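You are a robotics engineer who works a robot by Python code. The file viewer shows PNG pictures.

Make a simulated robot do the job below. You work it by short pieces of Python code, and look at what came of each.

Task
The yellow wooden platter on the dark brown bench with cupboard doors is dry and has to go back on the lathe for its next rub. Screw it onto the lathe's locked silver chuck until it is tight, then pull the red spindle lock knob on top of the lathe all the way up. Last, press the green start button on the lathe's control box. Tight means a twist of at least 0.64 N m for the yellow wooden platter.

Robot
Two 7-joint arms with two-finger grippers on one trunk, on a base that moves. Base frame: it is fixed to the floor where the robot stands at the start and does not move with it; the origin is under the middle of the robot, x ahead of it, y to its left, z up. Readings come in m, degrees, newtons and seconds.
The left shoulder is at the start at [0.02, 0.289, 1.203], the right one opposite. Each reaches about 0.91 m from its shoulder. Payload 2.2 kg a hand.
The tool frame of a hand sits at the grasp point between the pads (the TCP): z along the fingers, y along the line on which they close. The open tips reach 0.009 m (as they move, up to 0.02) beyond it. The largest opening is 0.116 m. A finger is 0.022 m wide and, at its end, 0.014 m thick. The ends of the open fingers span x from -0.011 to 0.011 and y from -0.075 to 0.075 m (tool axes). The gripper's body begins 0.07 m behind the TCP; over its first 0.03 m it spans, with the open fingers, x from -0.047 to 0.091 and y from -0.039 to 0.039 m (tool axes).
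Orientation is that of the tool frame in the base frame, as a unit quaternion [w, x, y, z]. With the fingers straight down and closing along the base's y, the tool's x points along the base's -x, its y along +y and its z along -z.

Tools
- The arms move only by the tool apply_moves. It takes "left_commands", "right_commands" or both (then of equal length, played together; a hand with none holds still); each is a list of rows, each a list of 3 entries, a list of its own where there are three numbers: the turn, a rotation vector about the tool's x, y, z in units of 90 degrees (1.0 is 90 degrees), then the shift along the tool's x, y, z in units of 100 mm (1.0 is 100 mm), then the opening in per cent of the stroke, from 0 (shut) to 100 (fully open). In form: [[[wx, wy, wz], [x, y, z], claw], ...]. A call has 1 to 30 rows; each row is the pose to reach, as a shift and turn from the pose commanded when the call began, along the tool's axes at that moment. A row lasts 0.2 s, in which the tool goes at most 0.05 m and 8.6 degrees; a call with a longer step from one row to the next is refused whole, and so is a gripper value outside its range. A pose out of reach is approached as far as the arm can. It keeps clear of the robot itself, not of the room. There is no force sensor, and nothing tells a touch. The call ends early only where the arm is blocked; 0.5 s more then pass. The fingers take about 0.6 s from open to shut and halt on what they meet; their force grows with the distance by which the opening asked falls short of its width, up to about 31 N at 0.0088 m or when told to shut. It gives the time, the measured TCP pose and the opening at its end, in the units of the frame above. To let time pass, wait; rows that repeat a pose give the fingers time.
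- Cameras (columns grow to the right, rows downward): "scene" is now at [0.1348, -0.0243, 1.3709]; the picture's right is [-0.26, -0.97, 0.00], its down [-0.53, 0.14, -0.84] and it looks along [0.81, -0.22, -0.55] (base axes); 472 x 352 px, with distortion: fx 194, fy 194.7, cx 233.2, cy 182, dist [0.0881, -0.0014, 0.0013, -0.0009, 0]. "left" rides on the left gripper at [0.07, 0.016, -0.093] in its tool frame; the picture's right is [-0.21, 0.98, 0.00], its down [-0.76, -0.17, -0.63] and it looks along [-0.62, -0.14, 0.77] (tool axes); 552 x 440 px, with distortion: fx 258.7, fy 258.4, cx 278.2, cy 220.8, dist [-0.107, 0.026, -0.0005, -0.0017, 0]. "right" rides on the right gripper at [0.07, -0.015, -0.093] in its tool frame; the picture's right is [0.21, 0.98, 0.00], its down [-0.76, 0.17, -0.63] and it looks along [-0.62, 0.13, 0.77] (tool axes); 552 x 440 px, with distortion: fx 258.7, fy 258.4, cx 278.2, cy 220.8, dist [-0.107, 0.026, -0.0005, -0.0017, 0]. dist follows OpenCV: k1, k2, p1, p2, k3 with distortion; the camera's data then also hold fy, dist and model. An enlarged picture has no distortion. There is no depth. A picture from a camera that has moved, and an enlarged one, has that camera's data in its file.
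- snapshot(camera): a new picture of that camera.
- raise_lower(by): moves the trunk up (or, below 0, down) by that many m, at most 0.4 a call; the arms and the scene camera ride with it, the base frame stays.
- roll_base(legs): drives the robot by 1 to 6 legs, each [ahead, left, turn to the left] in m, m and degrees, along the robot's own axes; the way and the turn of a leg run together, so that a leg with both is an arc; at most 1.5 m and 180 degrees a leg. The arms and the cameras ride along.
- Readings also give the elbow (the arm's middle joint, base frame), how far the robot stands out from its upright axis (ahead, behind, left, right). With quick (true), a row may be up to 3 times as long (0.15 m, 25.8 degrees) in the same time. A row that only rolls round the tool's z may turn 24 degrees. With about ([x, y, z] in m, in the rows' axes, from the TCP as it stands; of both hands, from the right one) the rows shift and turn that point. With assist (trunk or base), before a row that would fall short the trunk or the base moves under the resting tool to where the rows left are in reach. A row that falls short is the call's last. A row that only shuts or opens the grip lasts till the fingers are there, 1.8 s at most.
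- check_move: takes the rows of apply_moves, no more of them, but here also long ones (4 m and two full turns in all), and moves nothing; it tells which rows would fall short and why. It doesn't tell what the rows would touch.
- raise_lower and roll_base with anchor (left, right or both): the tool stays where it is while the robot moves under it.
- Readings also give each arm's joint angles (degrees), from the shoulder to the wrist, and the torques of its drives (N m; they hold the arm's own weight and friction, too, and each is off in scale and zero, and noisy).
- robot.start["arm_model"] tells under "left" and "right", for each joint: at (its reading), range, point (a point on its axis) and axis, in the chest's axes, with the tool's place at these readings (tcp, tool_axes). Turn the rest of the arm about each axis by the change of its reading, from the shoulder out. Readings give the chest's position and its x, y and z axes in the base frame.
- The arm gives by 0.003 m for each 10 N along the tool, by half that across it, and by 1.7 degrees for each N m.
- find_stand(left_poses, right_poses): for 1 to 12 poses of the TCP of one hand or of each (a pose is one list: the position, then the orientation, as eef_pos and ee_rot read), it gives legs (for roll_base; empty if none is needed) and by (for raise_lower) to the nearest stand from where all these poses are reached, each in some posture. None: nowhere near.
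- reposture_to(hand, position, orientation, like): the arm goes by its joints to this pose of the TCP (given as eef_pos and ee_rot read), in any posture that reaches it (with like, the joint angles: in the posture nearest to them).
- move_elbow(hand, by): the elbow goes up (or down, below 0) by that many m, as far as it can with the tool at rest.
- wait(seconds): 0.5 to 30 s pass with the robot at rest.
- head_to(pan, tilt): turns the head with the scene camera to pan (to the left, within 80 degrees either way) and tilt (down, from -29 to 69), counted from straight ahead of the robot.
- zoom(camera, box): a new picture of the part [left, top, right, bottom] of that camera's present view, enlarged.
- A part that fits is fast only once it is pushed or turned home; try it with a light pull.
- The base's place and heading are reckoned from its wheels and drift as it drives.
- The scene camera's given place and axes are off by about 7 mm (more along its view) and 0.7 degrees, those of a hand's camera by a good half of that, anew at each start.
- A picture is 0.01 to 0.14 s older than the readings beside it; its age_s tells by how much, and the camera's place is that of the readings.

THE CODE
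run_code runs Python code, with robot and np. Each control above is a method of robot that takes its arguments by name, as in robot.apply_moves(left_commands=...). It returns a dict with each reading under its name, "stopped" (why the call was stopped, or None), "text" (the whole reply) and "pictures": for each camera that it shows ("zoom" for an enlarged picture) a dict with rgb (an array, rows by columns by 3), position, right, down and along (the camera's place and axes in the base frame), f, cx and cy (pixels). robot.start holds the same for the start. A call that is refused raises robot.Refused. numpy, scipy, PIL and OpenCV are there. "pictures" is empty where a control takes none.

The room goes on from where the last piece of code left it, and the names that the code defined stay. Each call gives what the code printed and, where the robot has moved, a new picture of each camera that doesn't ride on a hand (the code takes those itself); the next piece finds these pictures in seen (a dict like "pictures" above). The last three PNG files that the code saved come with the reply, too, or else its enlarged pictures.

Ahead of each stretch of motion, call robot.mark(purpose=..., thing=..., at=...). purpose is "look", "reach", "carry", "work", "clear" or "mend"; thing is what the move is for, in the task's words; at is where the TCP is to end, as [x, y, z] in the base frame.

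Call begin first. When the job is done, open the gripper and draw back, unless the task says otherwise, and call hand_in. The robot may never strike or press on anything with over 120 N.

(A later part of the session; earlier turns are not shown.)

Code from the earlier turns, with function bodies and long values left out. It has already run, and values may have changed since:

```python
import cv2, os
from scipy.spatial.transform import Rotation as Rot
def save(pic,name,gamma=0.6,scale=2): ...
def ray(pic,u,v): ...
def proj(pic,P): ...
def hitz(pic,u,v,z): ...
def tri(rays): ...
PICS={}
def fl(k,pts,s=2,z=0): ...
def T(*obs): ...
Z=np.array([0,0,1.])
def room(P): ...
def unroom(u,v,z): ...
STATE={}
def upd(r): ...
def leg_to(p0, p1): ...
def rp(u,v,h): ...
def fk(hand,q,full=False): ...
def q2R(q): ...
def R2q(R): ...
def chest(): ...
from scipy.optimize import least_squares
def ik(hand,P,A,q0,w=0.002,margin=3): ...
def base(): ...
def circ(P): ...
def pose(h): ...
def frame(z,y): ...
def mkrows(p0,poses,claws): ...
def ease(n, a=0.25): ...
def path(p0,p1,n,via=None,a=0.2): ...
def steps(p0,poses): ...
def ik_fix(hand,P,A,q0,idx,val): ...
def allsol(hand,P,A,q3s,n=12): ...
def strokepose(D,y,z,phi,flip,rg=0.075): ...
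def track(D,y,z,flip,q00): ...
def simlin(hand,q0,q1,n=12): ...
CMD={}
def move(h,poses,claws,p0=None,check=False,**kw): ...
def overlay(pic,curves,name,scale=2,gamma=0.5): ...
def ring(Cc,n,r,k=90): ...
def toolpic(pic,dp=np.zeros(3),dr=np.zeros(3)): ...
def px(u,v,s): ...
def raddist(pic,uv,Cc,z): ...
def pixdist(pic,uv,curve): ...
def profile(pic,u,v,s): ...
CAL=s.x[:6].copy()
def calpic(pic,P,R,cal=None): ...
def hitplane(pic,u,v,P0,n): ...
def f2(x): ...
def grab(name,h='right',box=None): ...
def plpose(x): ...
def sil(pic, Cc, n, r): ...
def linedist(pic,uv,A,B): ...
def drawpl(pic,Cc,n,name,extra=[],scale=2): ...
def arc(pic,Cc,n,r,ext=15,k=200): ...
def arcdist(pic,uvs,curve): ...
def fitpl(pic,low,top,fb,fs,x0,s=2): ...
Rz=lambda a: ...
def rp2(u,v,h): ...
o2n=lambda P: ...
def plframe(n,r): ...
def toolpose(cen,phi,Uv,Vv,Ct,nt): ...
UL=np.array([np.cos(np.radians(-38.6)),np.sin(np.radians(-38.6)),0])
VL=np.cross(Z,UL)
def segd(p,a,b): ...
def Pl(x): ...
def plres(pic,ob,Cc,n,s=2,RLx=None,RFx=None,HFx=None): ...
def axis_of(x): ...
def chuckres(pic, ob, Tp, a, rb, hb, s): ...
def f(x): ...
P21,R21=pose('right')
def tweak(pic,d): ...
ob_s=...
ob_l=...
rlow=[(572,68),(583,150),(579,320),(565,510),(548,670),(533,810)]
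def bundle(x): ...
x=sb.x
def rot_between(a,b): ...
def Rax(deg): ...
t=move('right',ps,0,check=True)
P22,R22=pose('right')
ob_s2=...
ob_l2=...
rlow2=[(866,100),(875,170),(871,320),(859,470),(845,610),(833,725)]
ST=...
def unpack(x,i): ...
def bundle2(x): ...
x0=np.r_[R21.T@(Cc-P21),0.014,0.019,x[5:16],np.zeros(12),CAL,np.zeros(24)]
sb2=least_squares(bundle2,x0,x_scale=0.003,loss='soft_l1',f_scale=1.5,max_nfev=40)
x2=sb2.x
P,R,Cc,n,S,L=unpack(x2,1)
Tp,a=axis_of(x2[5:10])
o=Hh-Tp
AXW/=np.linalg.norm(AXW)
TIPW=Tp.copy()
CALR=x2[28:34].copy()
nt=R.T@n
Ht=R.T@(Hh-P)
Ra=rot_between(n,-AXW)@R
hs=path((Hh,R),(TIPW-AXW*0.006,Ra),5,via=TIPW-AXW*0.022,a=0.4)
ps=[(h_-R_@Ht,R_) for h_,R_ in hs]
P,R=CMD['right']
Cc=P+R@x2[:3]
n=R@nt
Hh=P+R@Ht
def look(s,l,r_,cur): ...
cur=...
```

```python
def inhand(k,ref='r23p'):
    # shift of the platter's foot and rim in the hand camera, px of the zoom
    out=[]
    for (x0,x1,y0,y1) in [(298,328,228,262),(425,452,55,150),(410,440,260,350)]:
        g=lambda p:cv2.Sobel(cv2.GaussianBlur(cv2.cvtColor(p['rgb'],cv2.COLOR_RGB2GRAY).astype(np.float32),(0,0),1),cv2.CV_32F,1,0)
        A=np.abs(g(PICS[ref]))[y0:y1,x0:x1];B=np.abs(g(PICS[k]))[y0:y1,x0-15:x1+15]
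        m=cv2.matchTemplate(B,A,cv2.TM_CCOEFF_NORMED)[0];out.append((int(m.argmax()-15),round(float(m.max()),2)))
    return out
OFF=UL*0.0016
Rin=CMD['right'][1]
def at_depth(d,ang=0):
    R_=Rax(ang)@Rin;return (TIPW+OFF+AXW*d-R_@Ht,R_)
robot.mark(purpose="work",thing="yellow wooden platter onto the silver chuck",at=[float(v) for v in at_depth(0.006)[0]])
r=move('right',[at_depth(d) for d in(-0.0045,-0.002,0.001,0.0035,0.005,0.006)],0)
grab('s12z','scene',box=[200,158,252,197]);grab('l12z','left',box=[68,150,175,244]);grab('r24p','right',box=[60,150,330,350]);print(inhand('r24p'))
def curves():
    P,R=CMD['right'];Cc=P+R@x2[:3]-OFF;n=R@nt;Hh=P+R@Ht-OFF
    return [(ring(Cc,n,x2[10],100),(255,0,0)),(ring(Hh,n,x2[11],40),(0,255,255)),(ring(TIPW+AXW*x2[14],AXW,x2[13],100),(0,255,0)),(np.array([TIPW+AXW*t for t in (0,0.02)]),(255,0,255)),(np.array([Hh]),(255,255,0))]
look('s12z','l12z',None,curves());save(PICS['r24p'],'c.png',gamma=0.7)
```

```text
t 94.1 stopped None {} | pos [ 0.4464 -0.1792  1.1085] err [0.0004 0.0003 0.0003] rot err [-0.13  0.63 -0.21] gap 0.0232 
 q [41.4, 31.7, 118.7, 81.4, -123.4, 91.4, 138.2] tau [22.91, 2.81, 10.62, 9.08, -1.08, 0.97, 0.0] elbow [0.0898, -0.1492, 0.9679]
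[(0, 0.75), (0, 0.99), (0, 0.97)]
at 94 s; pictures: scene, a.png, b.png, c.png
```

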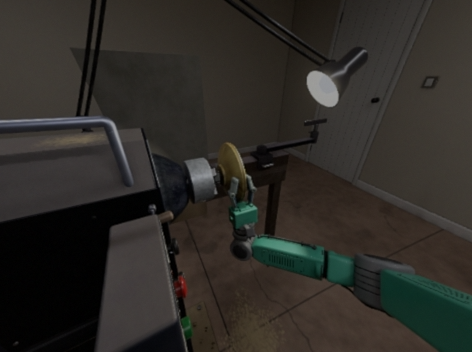

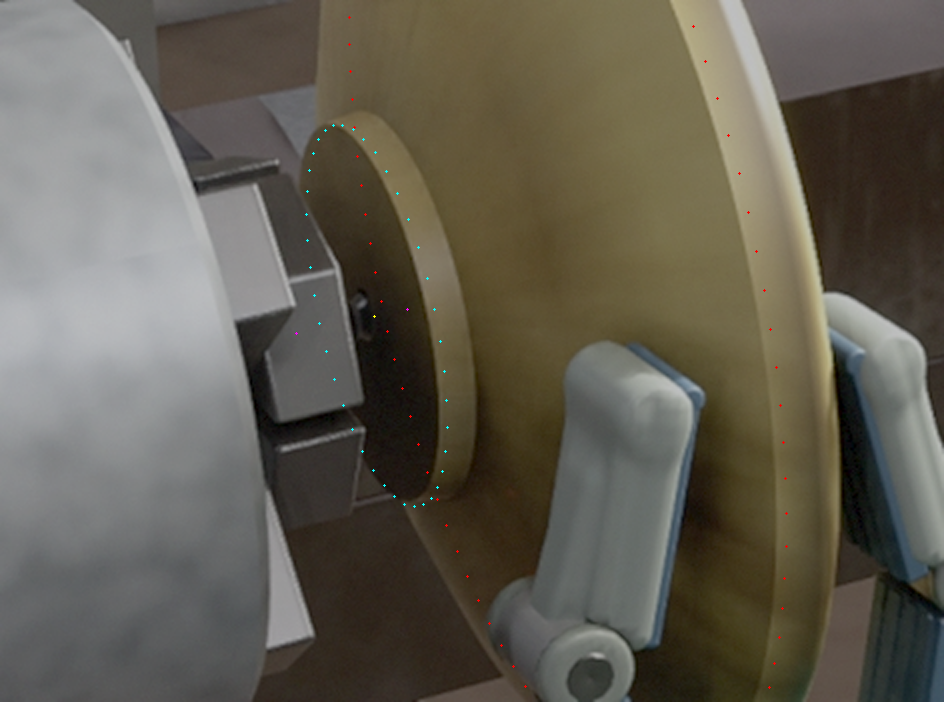

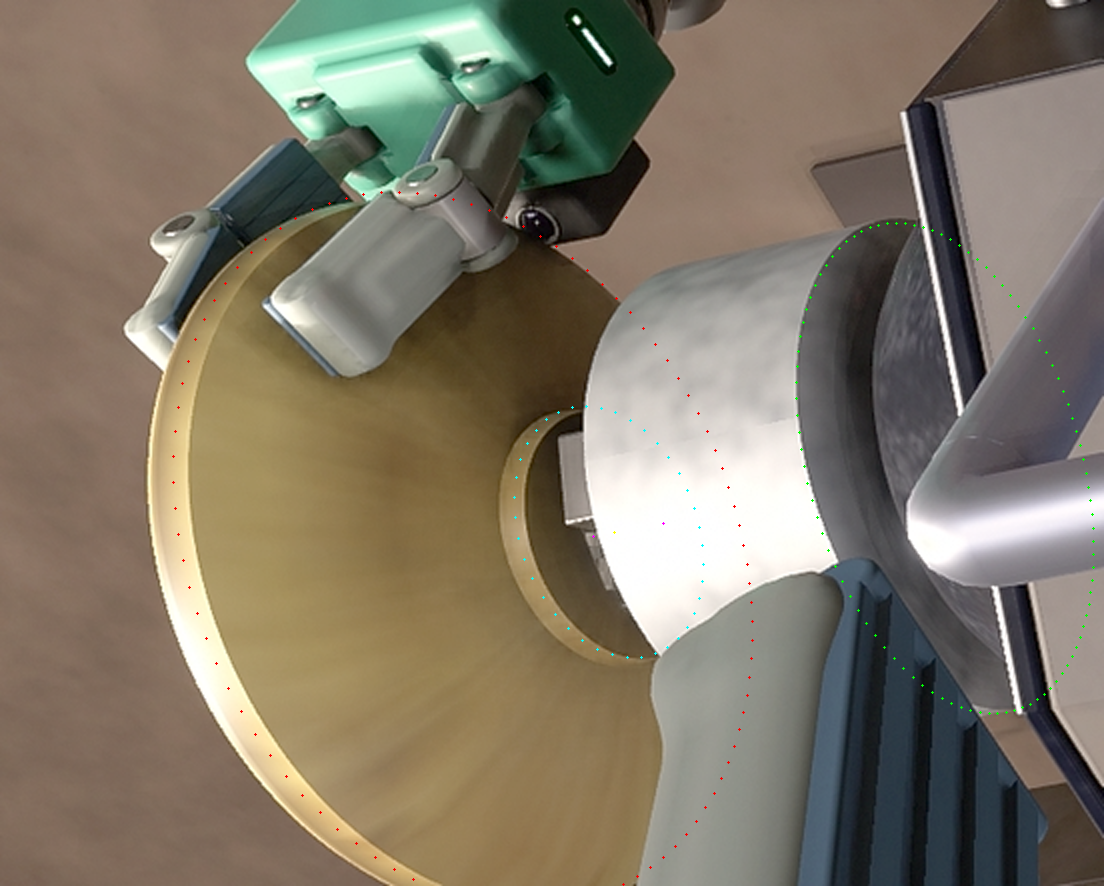

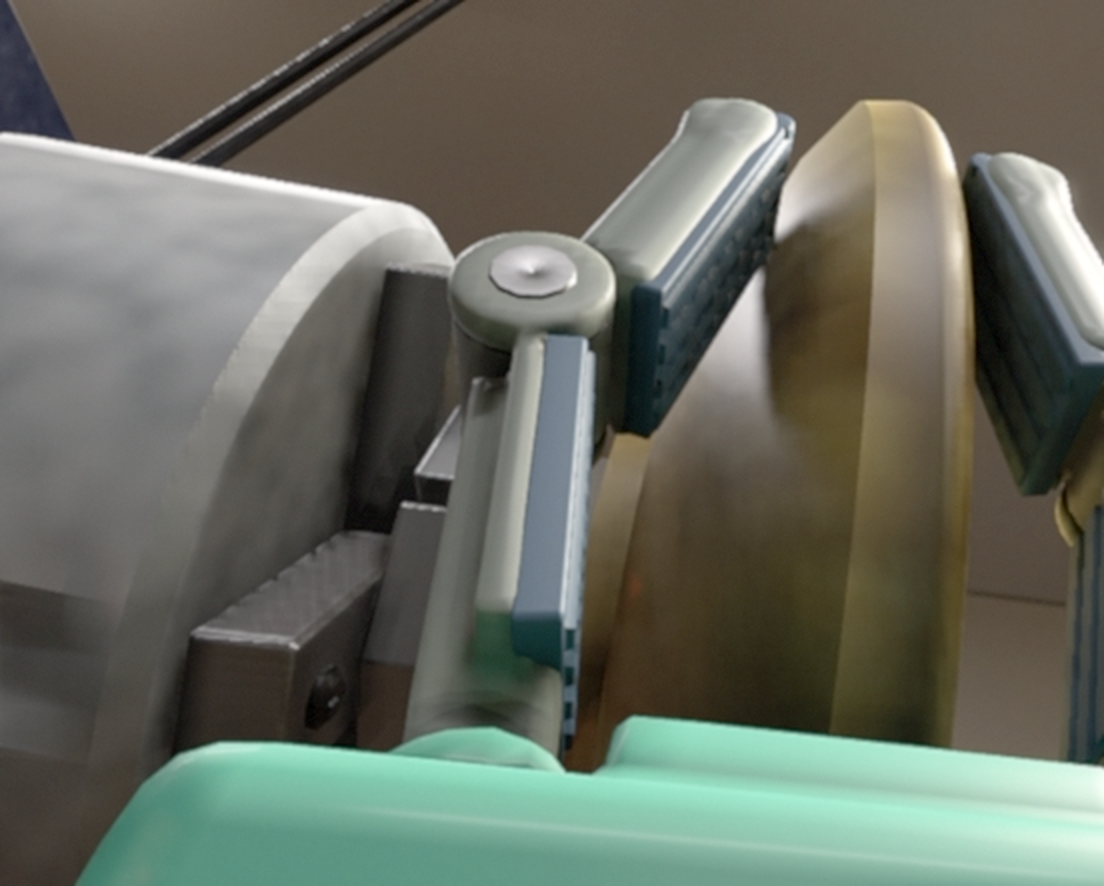

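```python
def jac(hand,q,ptool):
    P,A,pts,axs=fk(hand,q,True);p=P+A@np.array(ptool)
    return np.array([np.cross(a_,p-o_) for a_,o_ in zip(axs,pts)]),axs
SG=np.array([0.7,0.7,0.5,0.5,0.15,0.15,0.1])
def force(q,dtau,ptool,hand='right'):
    Jv,Jw=jac(hand,q,ptool);F=np.linalg.lstsq(Jv/SG[:,None],-np.array(dtau)/SG,rcond=None)[0];return F,(-np.array(dtau)-Jv@F)
print('weight check',force([39.5,44.9,93.2,109.4,-61.9,78.5,20.6],np.array([17.46,4.0,10.83,7.67,-2.87,0.98,-0.12])-[13.87,3.82,7.99,5.97,-1.22,0.46,-0.09],[0,-0.01,0.085]))
print('contact (chest axes)',force(STATE['right_joint angles'],np.array(STATE['right_joint torques'])-[22.4,3.92,10.51,6.94,-0.68,0.62,-0.07],Ht))
```

```text
weight check (array([-0.0757, -0.2417, -6.2094]), array([ 0.1093, -0.5104, -0.1651, -0.2685, -0.0149,  0.0411,  0.0326]))
contact (chest axes) (array([ 2.0588, -0.9261, -1.9189]), array([ 0.4439,  0.4973,  0.073 , -0.9433, -0.1198,  0.0157,  0.0798]))
at 94 s; pictures: none, as the robot has not moved
```

```python
tau0=np.array([22.4,3.92,10.51,6.94,-0.68,0.62,-0.07])
r=move('right',[at_depth(d) for d in(0.0075,0.009,0.010)],0)
grab('s13z','scene',box=[200,158,252,197]);grab('l13z','left',box=[68,150,175,244]);grab('r25p','right',box=[60,150,330,350]);print(inhand('r25p'))
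print('contact',force(STATE['right_joint angles'],np.array(STATE['right_joint torques'])-tau0,Ht))
look('s13z','l13z',None,curves());save(PICS['r25p'],'c.png',gamma=0.7)
```

```text
t 95.0 stopped None {} | pos [ 0.4475 -0.1764  1.1071] err [-0.001   0.     -0.0011] rot err [-0.23  0.66 -0.2 ] gap 0.0233 
 q [41.4, 31.5, 118.5, 81.6, -123.4, 91.3, 137.6] tau [23.5, 2.24, 10.41, 9.3, -1.64, 1.37, 0.18] elbow [0.0905, -0.1511, 0.9695]
[(1, 0.66), (-1, 0.95), (0, 0.94)]
contact (array([ 4.6855, -1.5886, -2.7157]), array([ 0.07  ,  0.5937,  0.0958, -0.191 , -0.057 , -0.0257,  0.0369]))
at 95 s; pictures: scene, a.png, b.png, c.png
```

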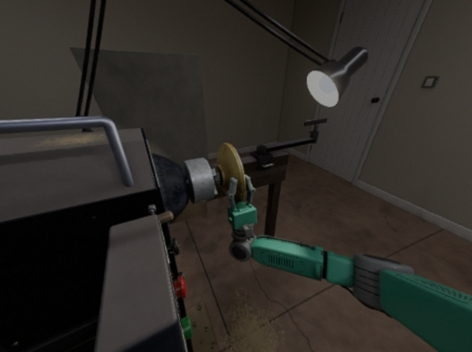

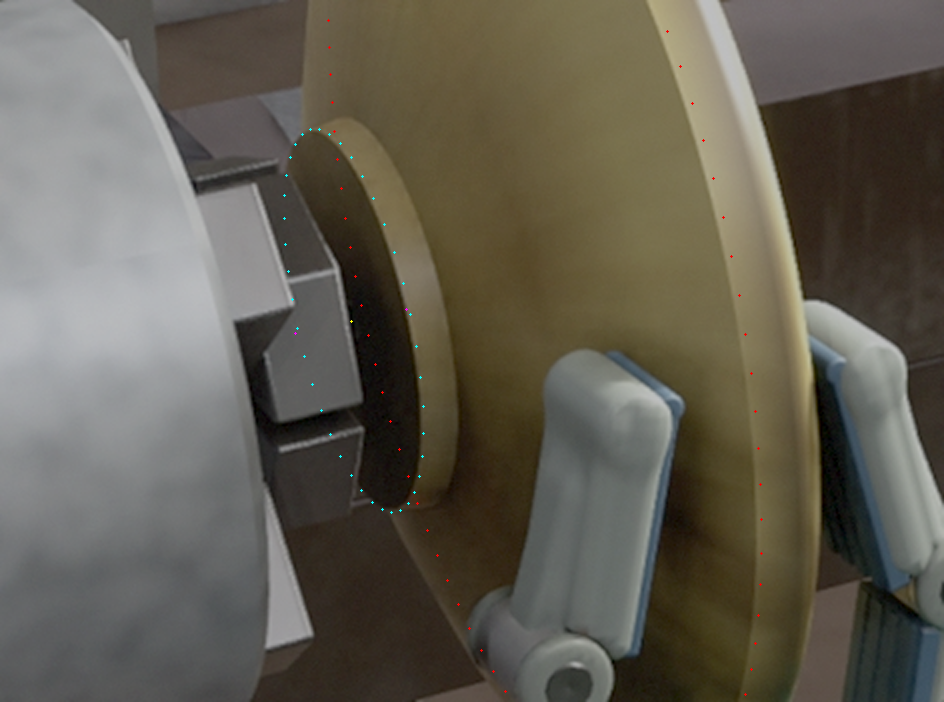

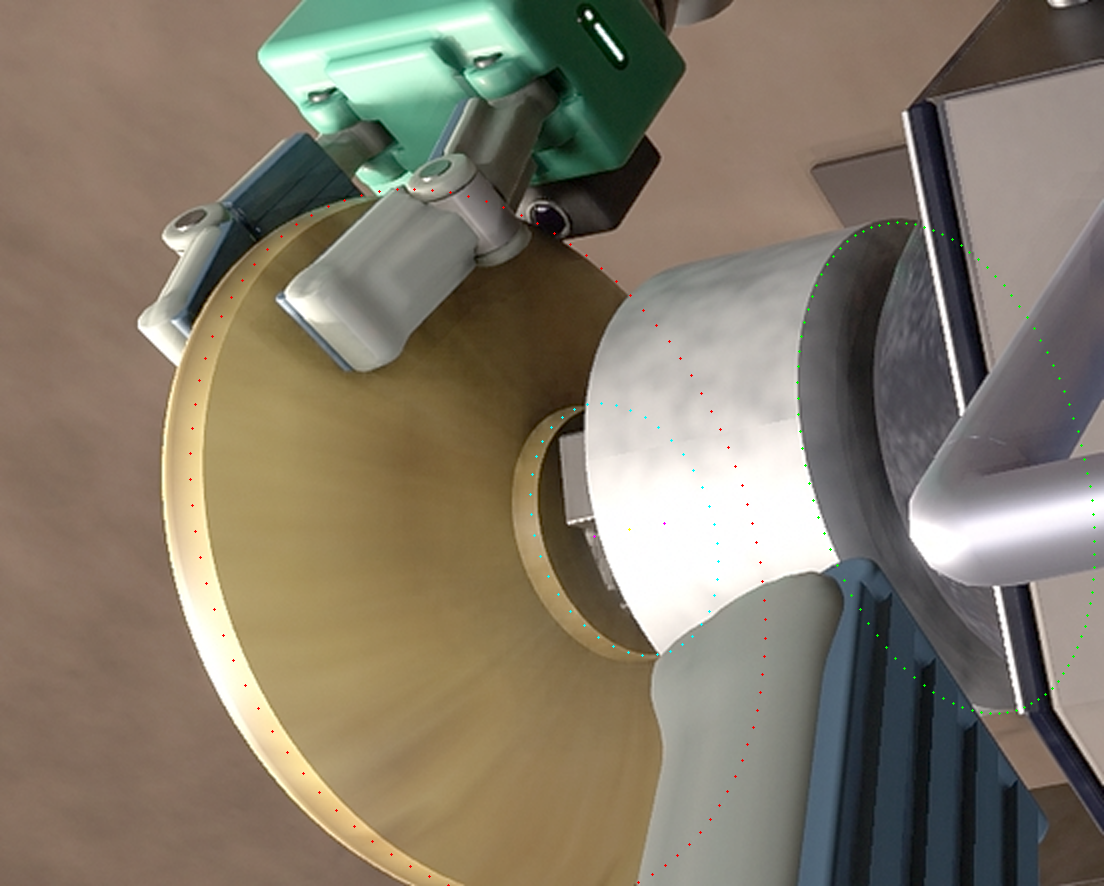

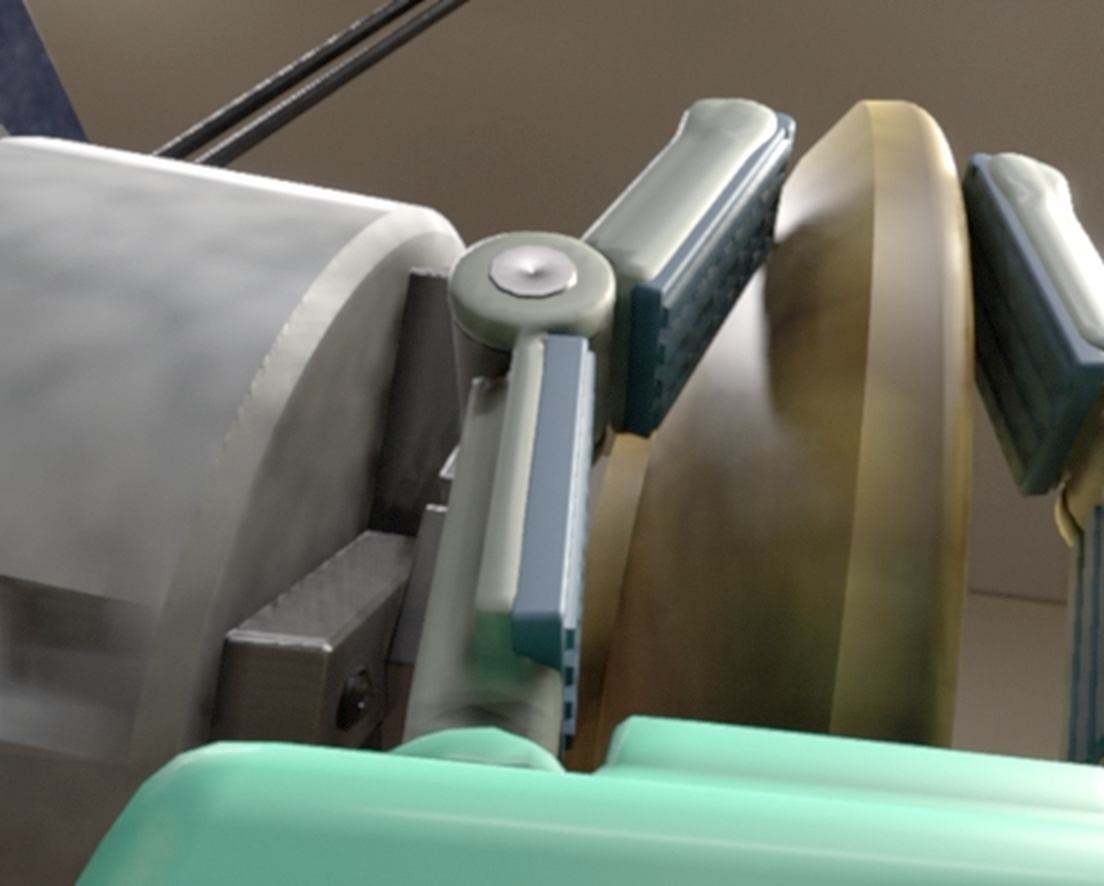

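```python
OFF=OFF+UL*0.0007-Z*0.0005
r=move('right',[at_depth(d) for d in(0.0115,0.013)],0)
grab('s14z','scene',box=[200,158,252,197]);grab('l14z','left',box=[68,150,175,244]);grab('r26p','right',box=[60,150,330,350]);print(inhand('r26p'))
print('contact',force(STATE['right_joint angles'],np.array(STATE['right_joint torques'])-tau0,Ht))
look('s14z','l14z',None,curves());save(PICS['r26p'],'c.png',gamma=0.7)
```

```text
t 95.6 stopped None {} | pos [ 0.4498 -0.1735  1.1084] err [-0.0012  0.001   0.0007] rot err [ 0.01  0.33 -0.23] gap 0.0233 
 q [41.6, 31.1, 118.3, 81.1, -123.4, 91.5, 137.8] tau [24.02, 1.19, 10.0, 8.68, -1.36, 0.53, -0.02] elbow [0.0936, -0.1435, 0.9691]
[(2, 0.66), (-1, 0.98), (0, 0.98)]
contact (array([ 0.3682, -2.9927, -2.5624]), array([-0.1093,  1.1565,  0.3884, -0.3012,  0.0208, -0.008 ,  0.2321]))
at 96 s; pictures: scene, a.png, b.png, c.png
```

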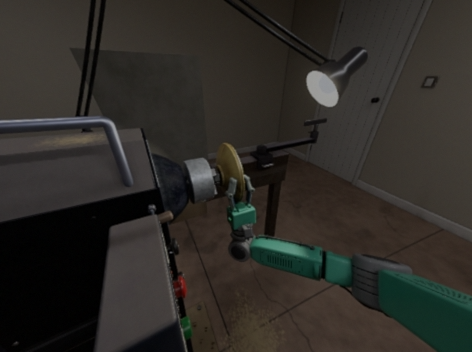

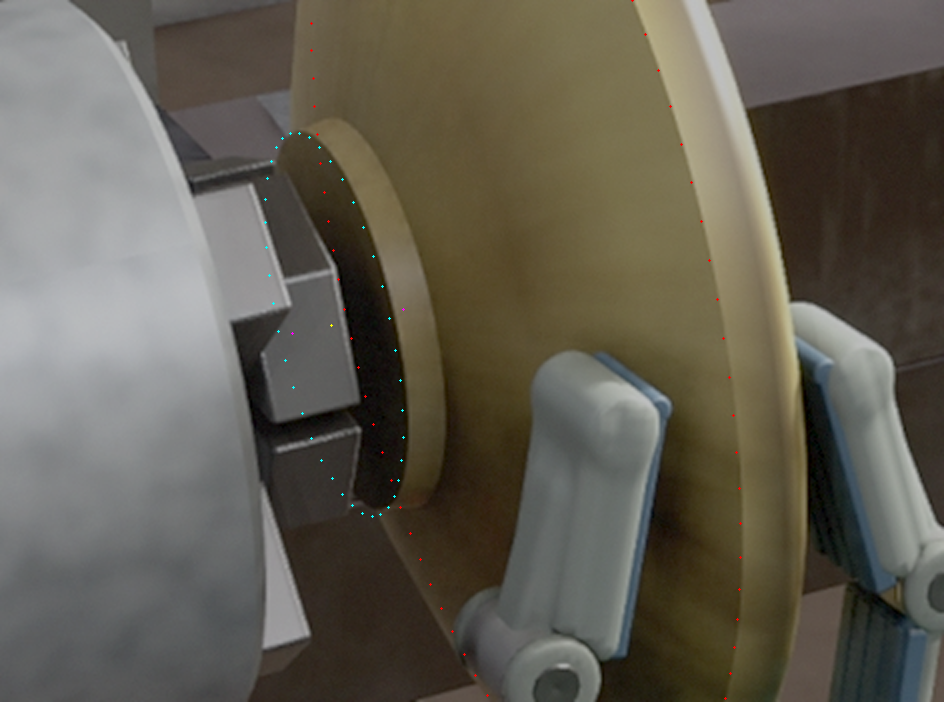

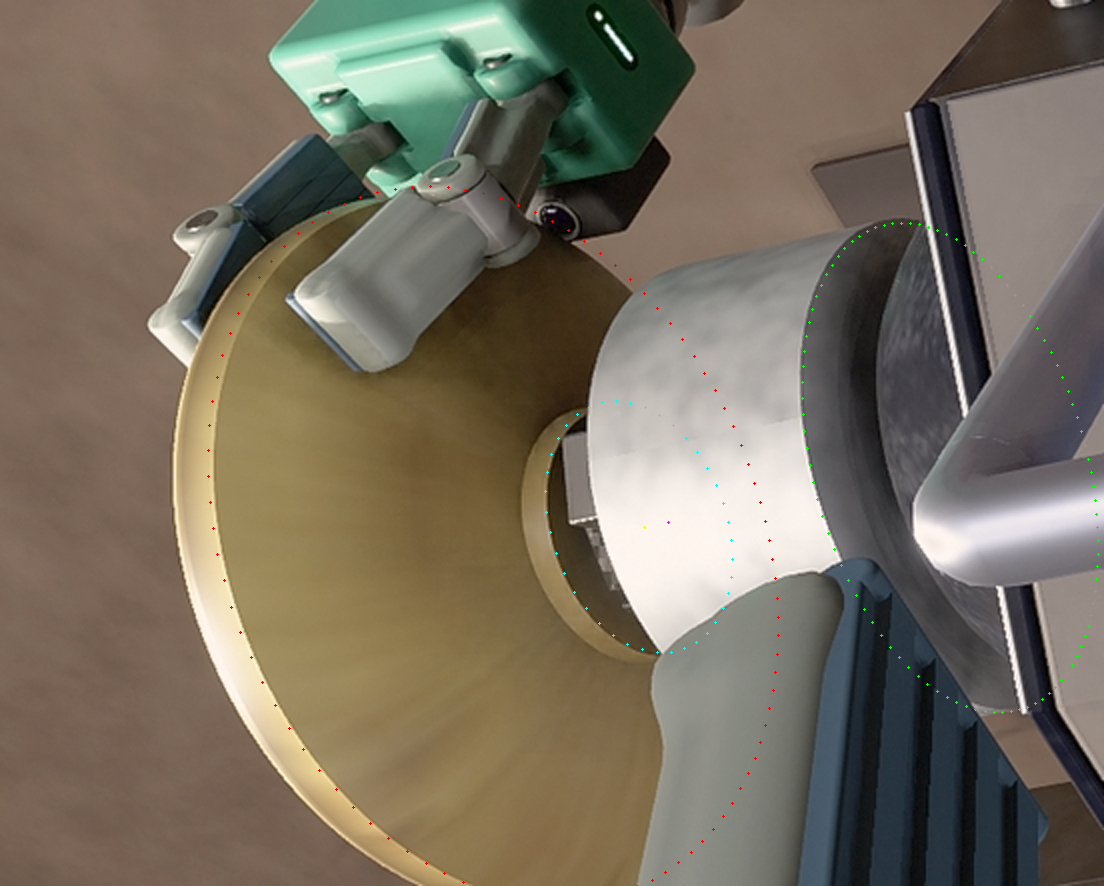

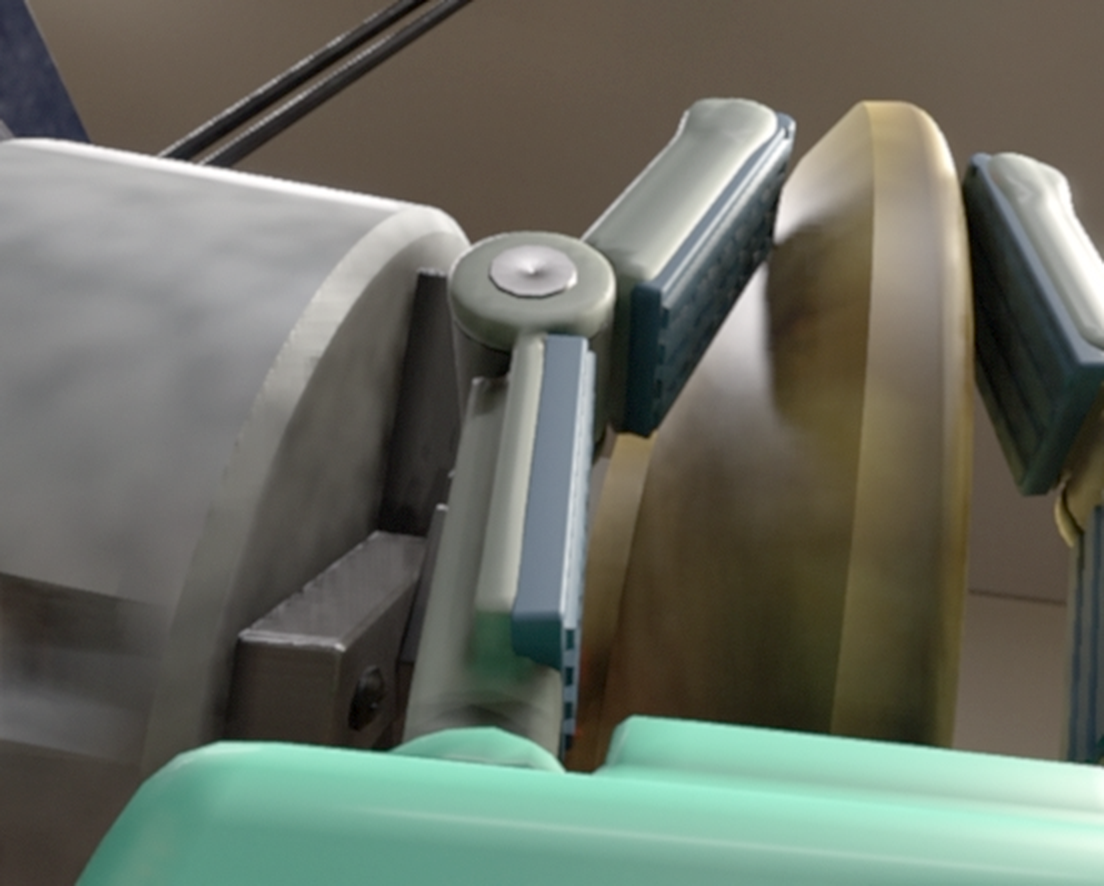

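```python
SAMP=[([169.9,5.7,52.4,61.9,-12.8,-115.1,46.1],[9.13,3.9,2.28,-6.18,0.01,-0.08,-0.12],None),
([42.0,52.2,96.0,129.8,-44.2,81.5,6.0],[12.69,5.38,8.09,6.5,-1.21,0.05,-0.14],None),
([39.0,46.4,92.7,111.5,-51.2,75.6,18.0],[13.88,4.35,8.15,5.94,-1.14,0.22,-0.15],None),
([43.6,47.3,95.8,116.0,-34.4,73.4,9.3],[14.21,4.67,8.56,6.13,-1.15,0.04,-0.15],None),
([38.8,43.1,91.5,104.4,-63.8,78.7,24.3],[13.87,3.82,7.99,5.97,-1.22,0.46,-0.09],None),
([39.5,44.9,93.2,109.4,-61.9,78.5,20.6],[17.46,4.0,10.83,7.67,-2.87,0.98,-0.12],[0,-0.007,0.085]),
([84.0,61.3,94.3,139.8,-26.9,23.0,20.8],[17.2,0.25,13.08,1.6,-1.07,1.2,-0.17],[0,-0.007,0.085]),
([83.6,60.9,94.5,139.8,-27.0,23.5,21.2],[16.52,1.05,13.13,1.69,-1.19,1.03,-0.1],[0,-0.007,0.085]),
([41.8,30.1,123.2,71.8,-112.5,91.6,148.4],[23.44,4.46,9.75,7.69,-1.04,0.62,-0.07],[-0.085,0,0]),
([41.2,35.4,119.4,81.1,-121.4,93.2,142.7],[21.91,4.61,10.6,7.19,-0.56,0.56,-0.13],[-0.085,0,0]),
([41.8,33.6,117.7,82.2,-122.2,92.6,138.7],[22.4,3.92,10.51,6.94,-0.68,0.62,-0.07],[-0.085,0,0])]
def greg(q,load,hand='right'):
    P,A,pts,axs=fk(hand,q,True)
    def col(p,nj): return np.array([np.cross(axs[i],p-pts[i])[2] if i<nj else 0 for i in range(7)])
    cols=[col(pts[3],3),col(pts[5],5),col(P,7),col(P+A[:,0]*0.1,7)-col(P,7),col(P+A@np.array(load),7) if load is not None else np.zeros(7)]
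    return np.c_[np.array(cols).T,np.eye(7)]
def gfit():
    global GP
    A=np.vstack([greg(q,l)/SG[:,None] for q,t,l in SAMP]);b=np.concatenate([np.array(t)/SG for q,t,l in SAMP])
    GP=np.linalg.lstsq(A,b,rcond=None)[0];print(GP);print(((b-A@GP).reshape(-1,7)*SG).std(0))
gfit()
def ext(ptool,load=None):
    q=STATE['right_joint angles'];d=np.array(STATE['right_joint torques'])-greg(q,load)@GP
    F,res=force(q,d,ptool);c,C=chest();Fw=C@F
    return np.array([Fw@UL,Fw@VL,Fw[2]]).round(1),res.round(2)
print('force of the screw on the platter',ext(Ht,None))
PITCH=0.0034
angs=np.r_[2,6,np.arange(12,141,7.5)]
move('right',[at_depth(0.013+PITCH*a_/360,a_) for a_ in angs],0,check=True)
```

```text
[29.865  17.7634  6.3208  0.0213  6.4737 -0.1885  0.0405  0.8506  0.8555
  0.0159 -0.1061 -0.1311]
[0.3131 0.3633 0.1609 0.1952 0.0522 0.0559 0.0298]
force of the screw on the platter (array([ 0.7, -2.9, -8.5]), array([-0.38, -0.06,  0.21,  0.31,  0.22,  0.06,  0.21]))
every row is in reach
at 96 s; pictures: scene
```

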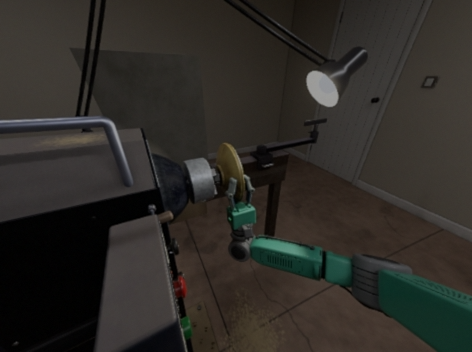

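```python
LAMP,e=tri([ray(tweak(PICS['s9'],x2[16:22]),*px(645,179,2)),ray(calpic(PICS['r21'],P21,R21,CALR),*px(692,45,1.7))]);w_=LAMP-TIPW;print('lamp',w_@UL,w_@VL,w_[2],e)
def elbow_lamp():
    c,C=chest();pts=fk('right',STATE['right_joint angles'],True)[2];return round(segd(LAMP,c+C@pts[3],c+C@pts[5]),3)
OFF=OFF-Z*0.0007
robot.mark(purpose="work",thing="yellow wooden platter: screw it onto the chuck",at=[float(v) for v in at_depth(0.0143,140)[0]])
angs=[2,6,12,19,26,33,40,47,53,58,60]
r=move('right',[at_depth(0.0133+PITCH*a_/360,a_) for a_ in angs],0)
print('force',ext(Ht),'lamp',elbow_lamp())
grab('s15z','scene',box=[200,158,252,197]);grab('s15','scene',box=[170,120,290,210]);grab('r27p','right',box=[60,150,330,350]);print(inhand('r27p'))
save(PICS['s15z'],'a.png');save(PICS['s15'],'b.png');save(PICS['r27p'],'c.png',gamma=0.7)
```

```text
lamp -0.06467028430686293 -0.26722400302009547 0.2273254303979073 [0.0002751359120113595, 0.0002751359120114668]
t 98.2 stopped None {} | pos [ 0.487  -0.2055  1.1752] err [-0.0054  0.0018  0.0008] rot err [0.14 0.48 0.45] gap 0.0233 
 q [47.1, 45.5, 123.3, 122.6, -41.8, 63.5, 84.4] tau [20.66, 1.54, 11.38, 4.58, -1.77, -1.42, -0.26] elbow [0.0352, -0.2002, 1.0272]
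force (array([-9. , -4.4, -4.3]), array([-0.69,  0.7 ,  0.11, -0.1 ,  0.07,  0.43,  0.55])) lamp 0.366
[(1, 0.66), (1, 0.75), (4, 0.88)]
at 98 s; pictures: scene, a.png, b.png, c.png
```

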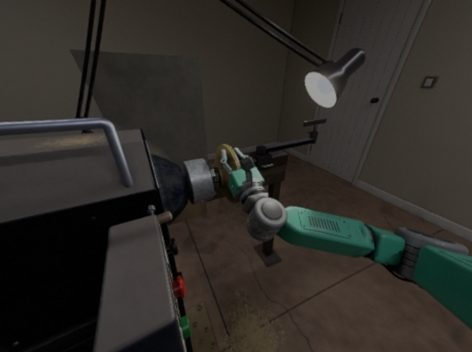

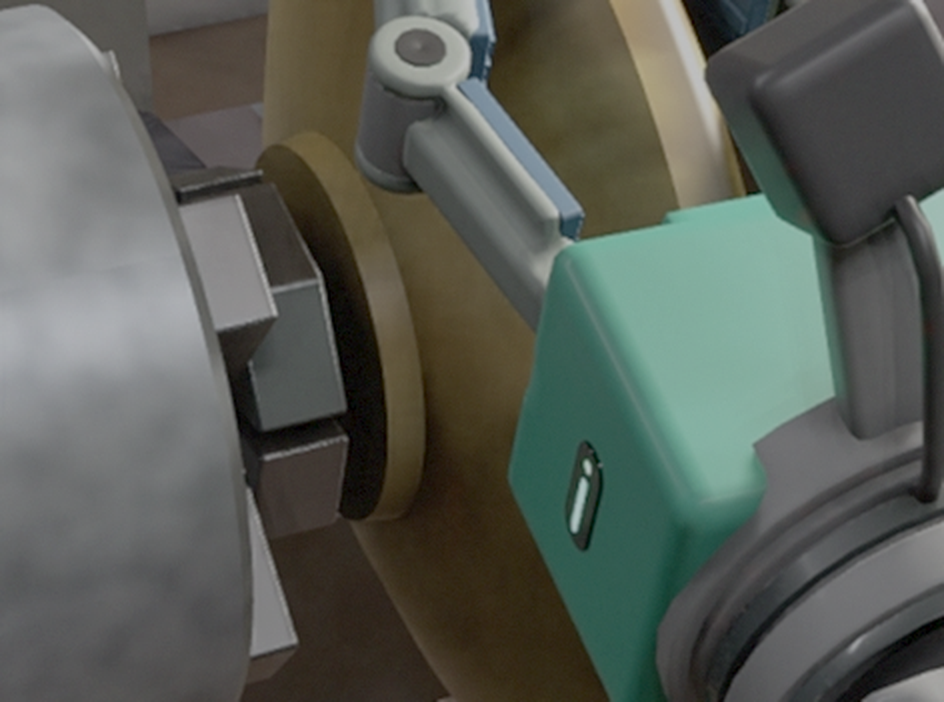

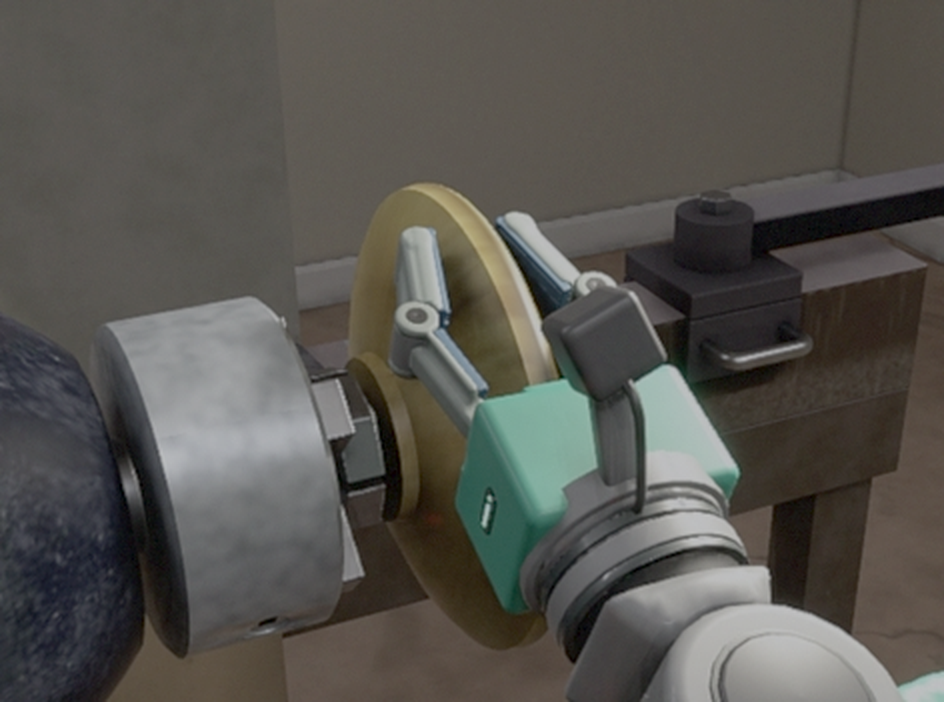

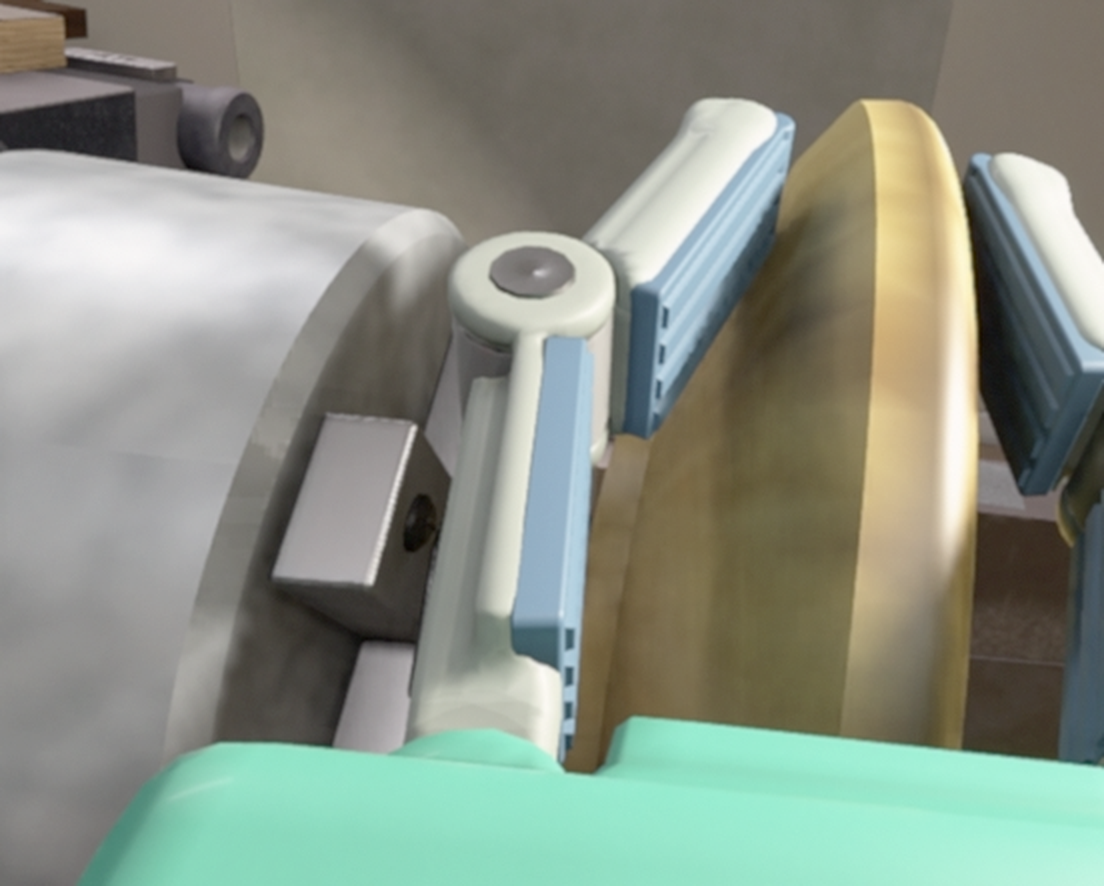

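```python
Pa=np.array([0.4498,-0.1735,1.1084]);Ra_=Rot.from_rotvec(np.radians([0.01,0.33,-0.23])).as_matrix()@Rin
Pb,Rb=pose('right')
Mx=np.c_[np.array([UL,Z])@(Ra_-Rb)[:,[0,2]]];d=np.linalg.solve(Mx,-np.array([UL,Z])@((Pa+Ra_@Ht)-(Pb+Rb@Ht)));print('delta Ht',d,'axial advance of hand',((Pb+Rb@Ht)-(Pa+Ra_@Ht))@AXW)
Ht2=Ht+np.array([d[0],0,d[1]])
cP,cR=CMD['right']
axis_meas=Pb+Rb@Ht2;print('axis by measured poses rel TIPW',[(axis_meas-TIPW)@e_ for e_ in(UL,VL,Z)])
cen_cmd0=TIPW+OFF+Rin@(Ht2-Ht);print('axis in commanded terms at 0 deg',[(cen_cmd0-TIPW)@e_ for e_ in(UL,VL,Z)],'now',[(cP+cR@Ht2-TIPW)@e_ for e_ in(UL,VL,Z)])
```

```text
delta Ht [0.0033 0.0034] axial advance of hand -0.0008929896574062515
axis by measured poses rel TIPW [np.float64(-0.001770182654627143), np.float64(0.011775982065061823), np.float64(0.003539765154247032)]
axis in commanded terms at 0 deg [np.float64(-0.0004841468411797997), np.float64(-5.7017259874646155e-05), np.float64(0.0026431046552746196)] now [np.float64(0.004426788510434826), np.float64(0.013743933428131225), np.float64(0.0031063227510723657)]
at 98 s; pictures: none, as the robot has not moved
```

```python
AXP=TIPW-UL*0.001+Z*0.0028
def on_axis(d,ang):
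    R_=Rax(ang)@Rin;return (AXP+AXW*d-R_@Ht2,R_)
angs=[62,66,72,79,86,93,100,107,114,121,128,134,138,140]
ps=[on_axis(0.0135+PITCH*(a_-60)/360,a_) for a_ in angs]
ps[0]=(ps[0][0]+UL*0.002,ps[0][1])
t=move('right',ps,0,check=True)
r=move('right',ps,0)
print('force',ext(Ht2),'lamp',elbow_lamp())
grab('s16z','scene',box=[200,158,252,197]);grab('s16','scene',box=[170,90,330,210]);grab('r28p','right',box=[60,150,330,350]);print(inhand('r28p'))
save(PICS['s16z'],'a.png');save(PICS['s16'],'b.png');save(PICS['r28p'],'c.png',gamma=0.7)
```

```text
every row is in reach
t 101.6 stopped None {} | pos [ 0.5677 -0.2671  1.1506] err [0.0003 0.0013 0.0052] rot err [-1.04 -0.71  0.12] gap 0.0233 
 q [83.8, 30.2, 121.1, 82.1, 54.3, 93.9, 42.8] tau [20.29, -0.05, 7.61, 3.7, 0.71, 0.66, -0.1] elbow [0.1762, -0.2063, 1.1829]
force (array([ 6.6, -0.8,  4.5]), array([ 0.01, -0.46,  0.03,  0.  ,  0.05, -0.15, -0.22])) lamp 0.196
[(5, 0.49), (-2, 0.44), (4, 0.72)]
at 102 s; pictures: scene, a.png, b.png, c.png
```

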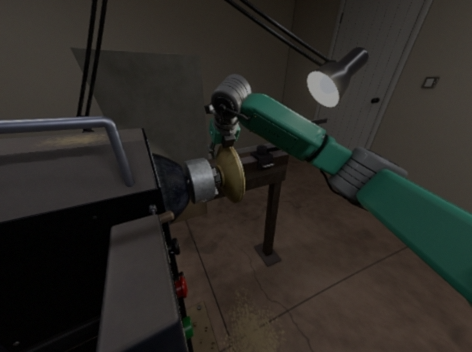

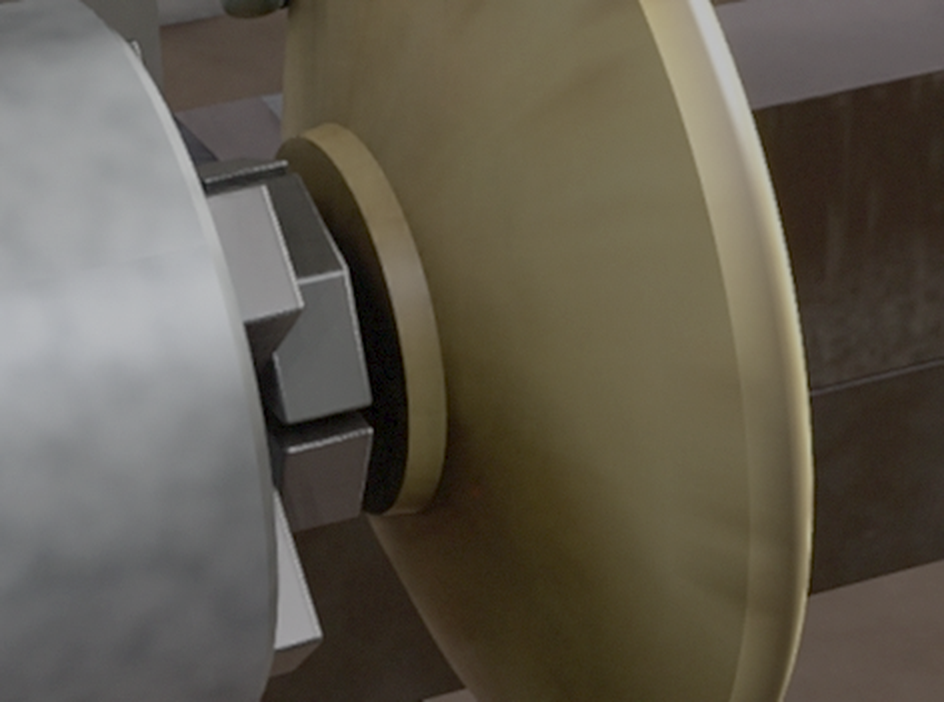

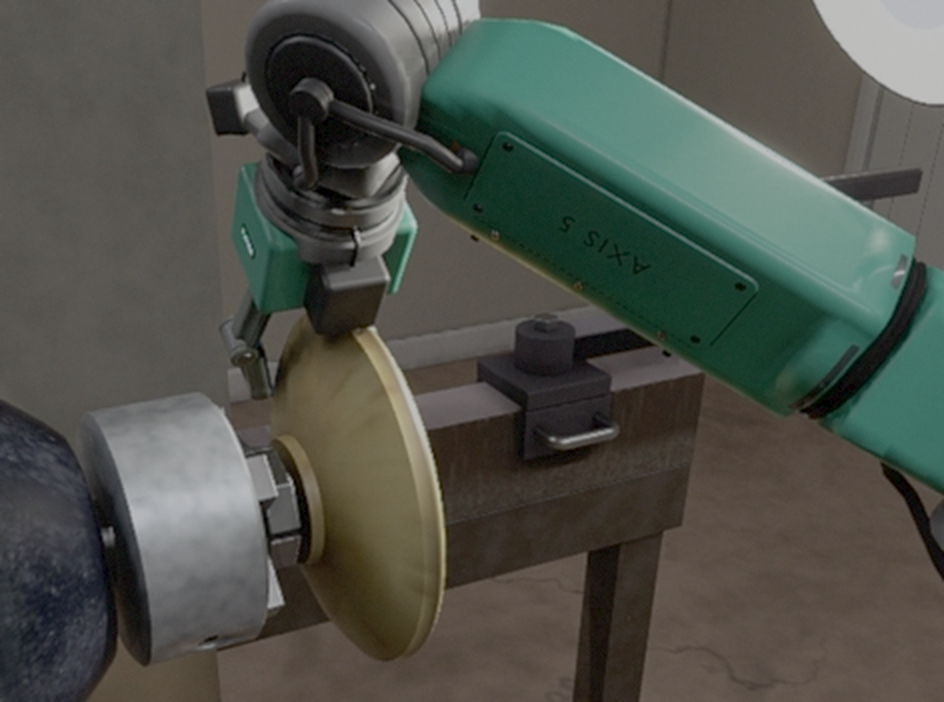

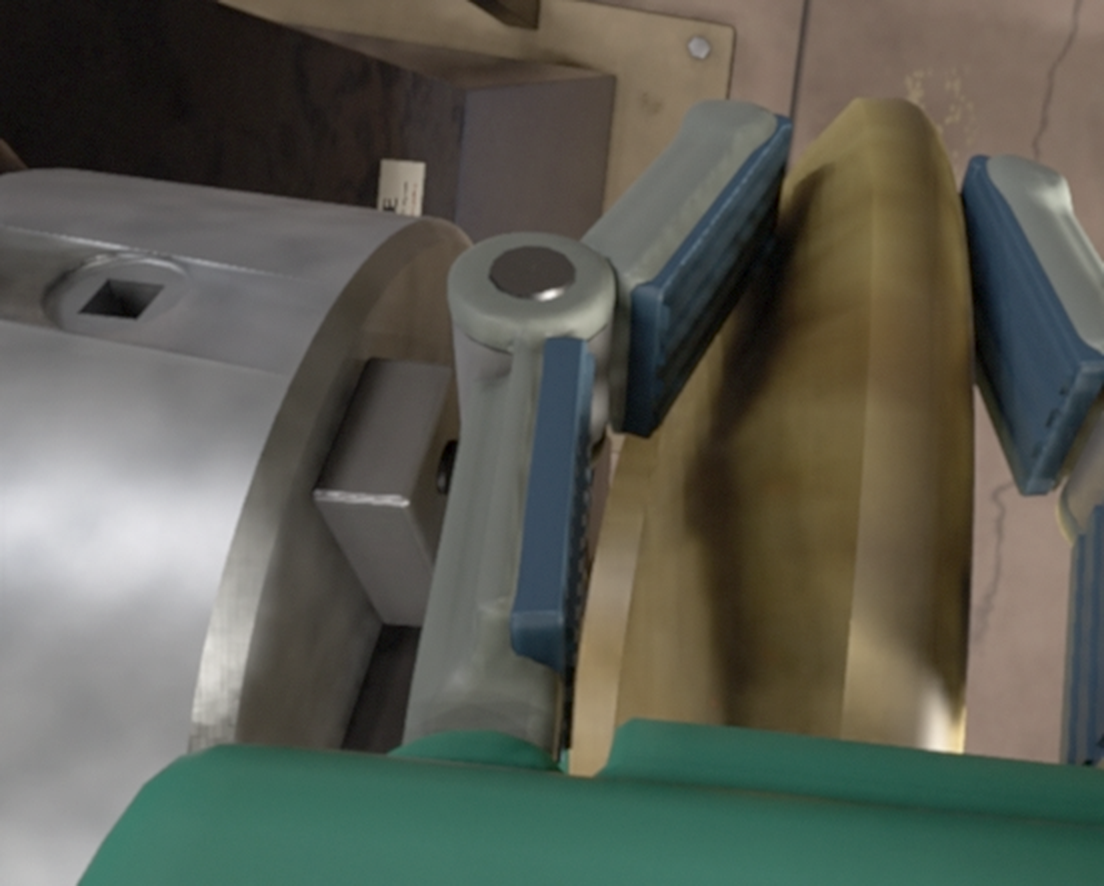

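```python
cP,cR=CMD['right']
pull=(cP-AXW*0.0035+UL*0.001+Z*0.0025,cR)
r=move('right',[((cP+pull[0])/2,cR),pull],0)
print('force',ext(Ht2))
grab('s17z','scene',box=[200,158,252,197]);save(PICS['s17z'],'a.png')
```

```text
t 102.2 stopped None {} | pos [ 0.5676 -0.267   1.1509] err [0.0016 0.0047 0.003 ] rot err [-0.97 -0.85  0.16] gap 0.0233 
 q [83.7, 30.5, 121.1, 82.3, 54.4, 93.7, 42.8] tau [22.57, 3.21, 9.42, 2.92, -0.19, 0.87, -0.27] elbow [0.1723, -0.2058, 1.181]
force (array([5.4, 3.5, 0.2]), array([ 0.39, -1.04, -0.25, -0.04,  0.03, -0.17, -0.3 ]))
at 102 s; pictures: scene, a.png
```

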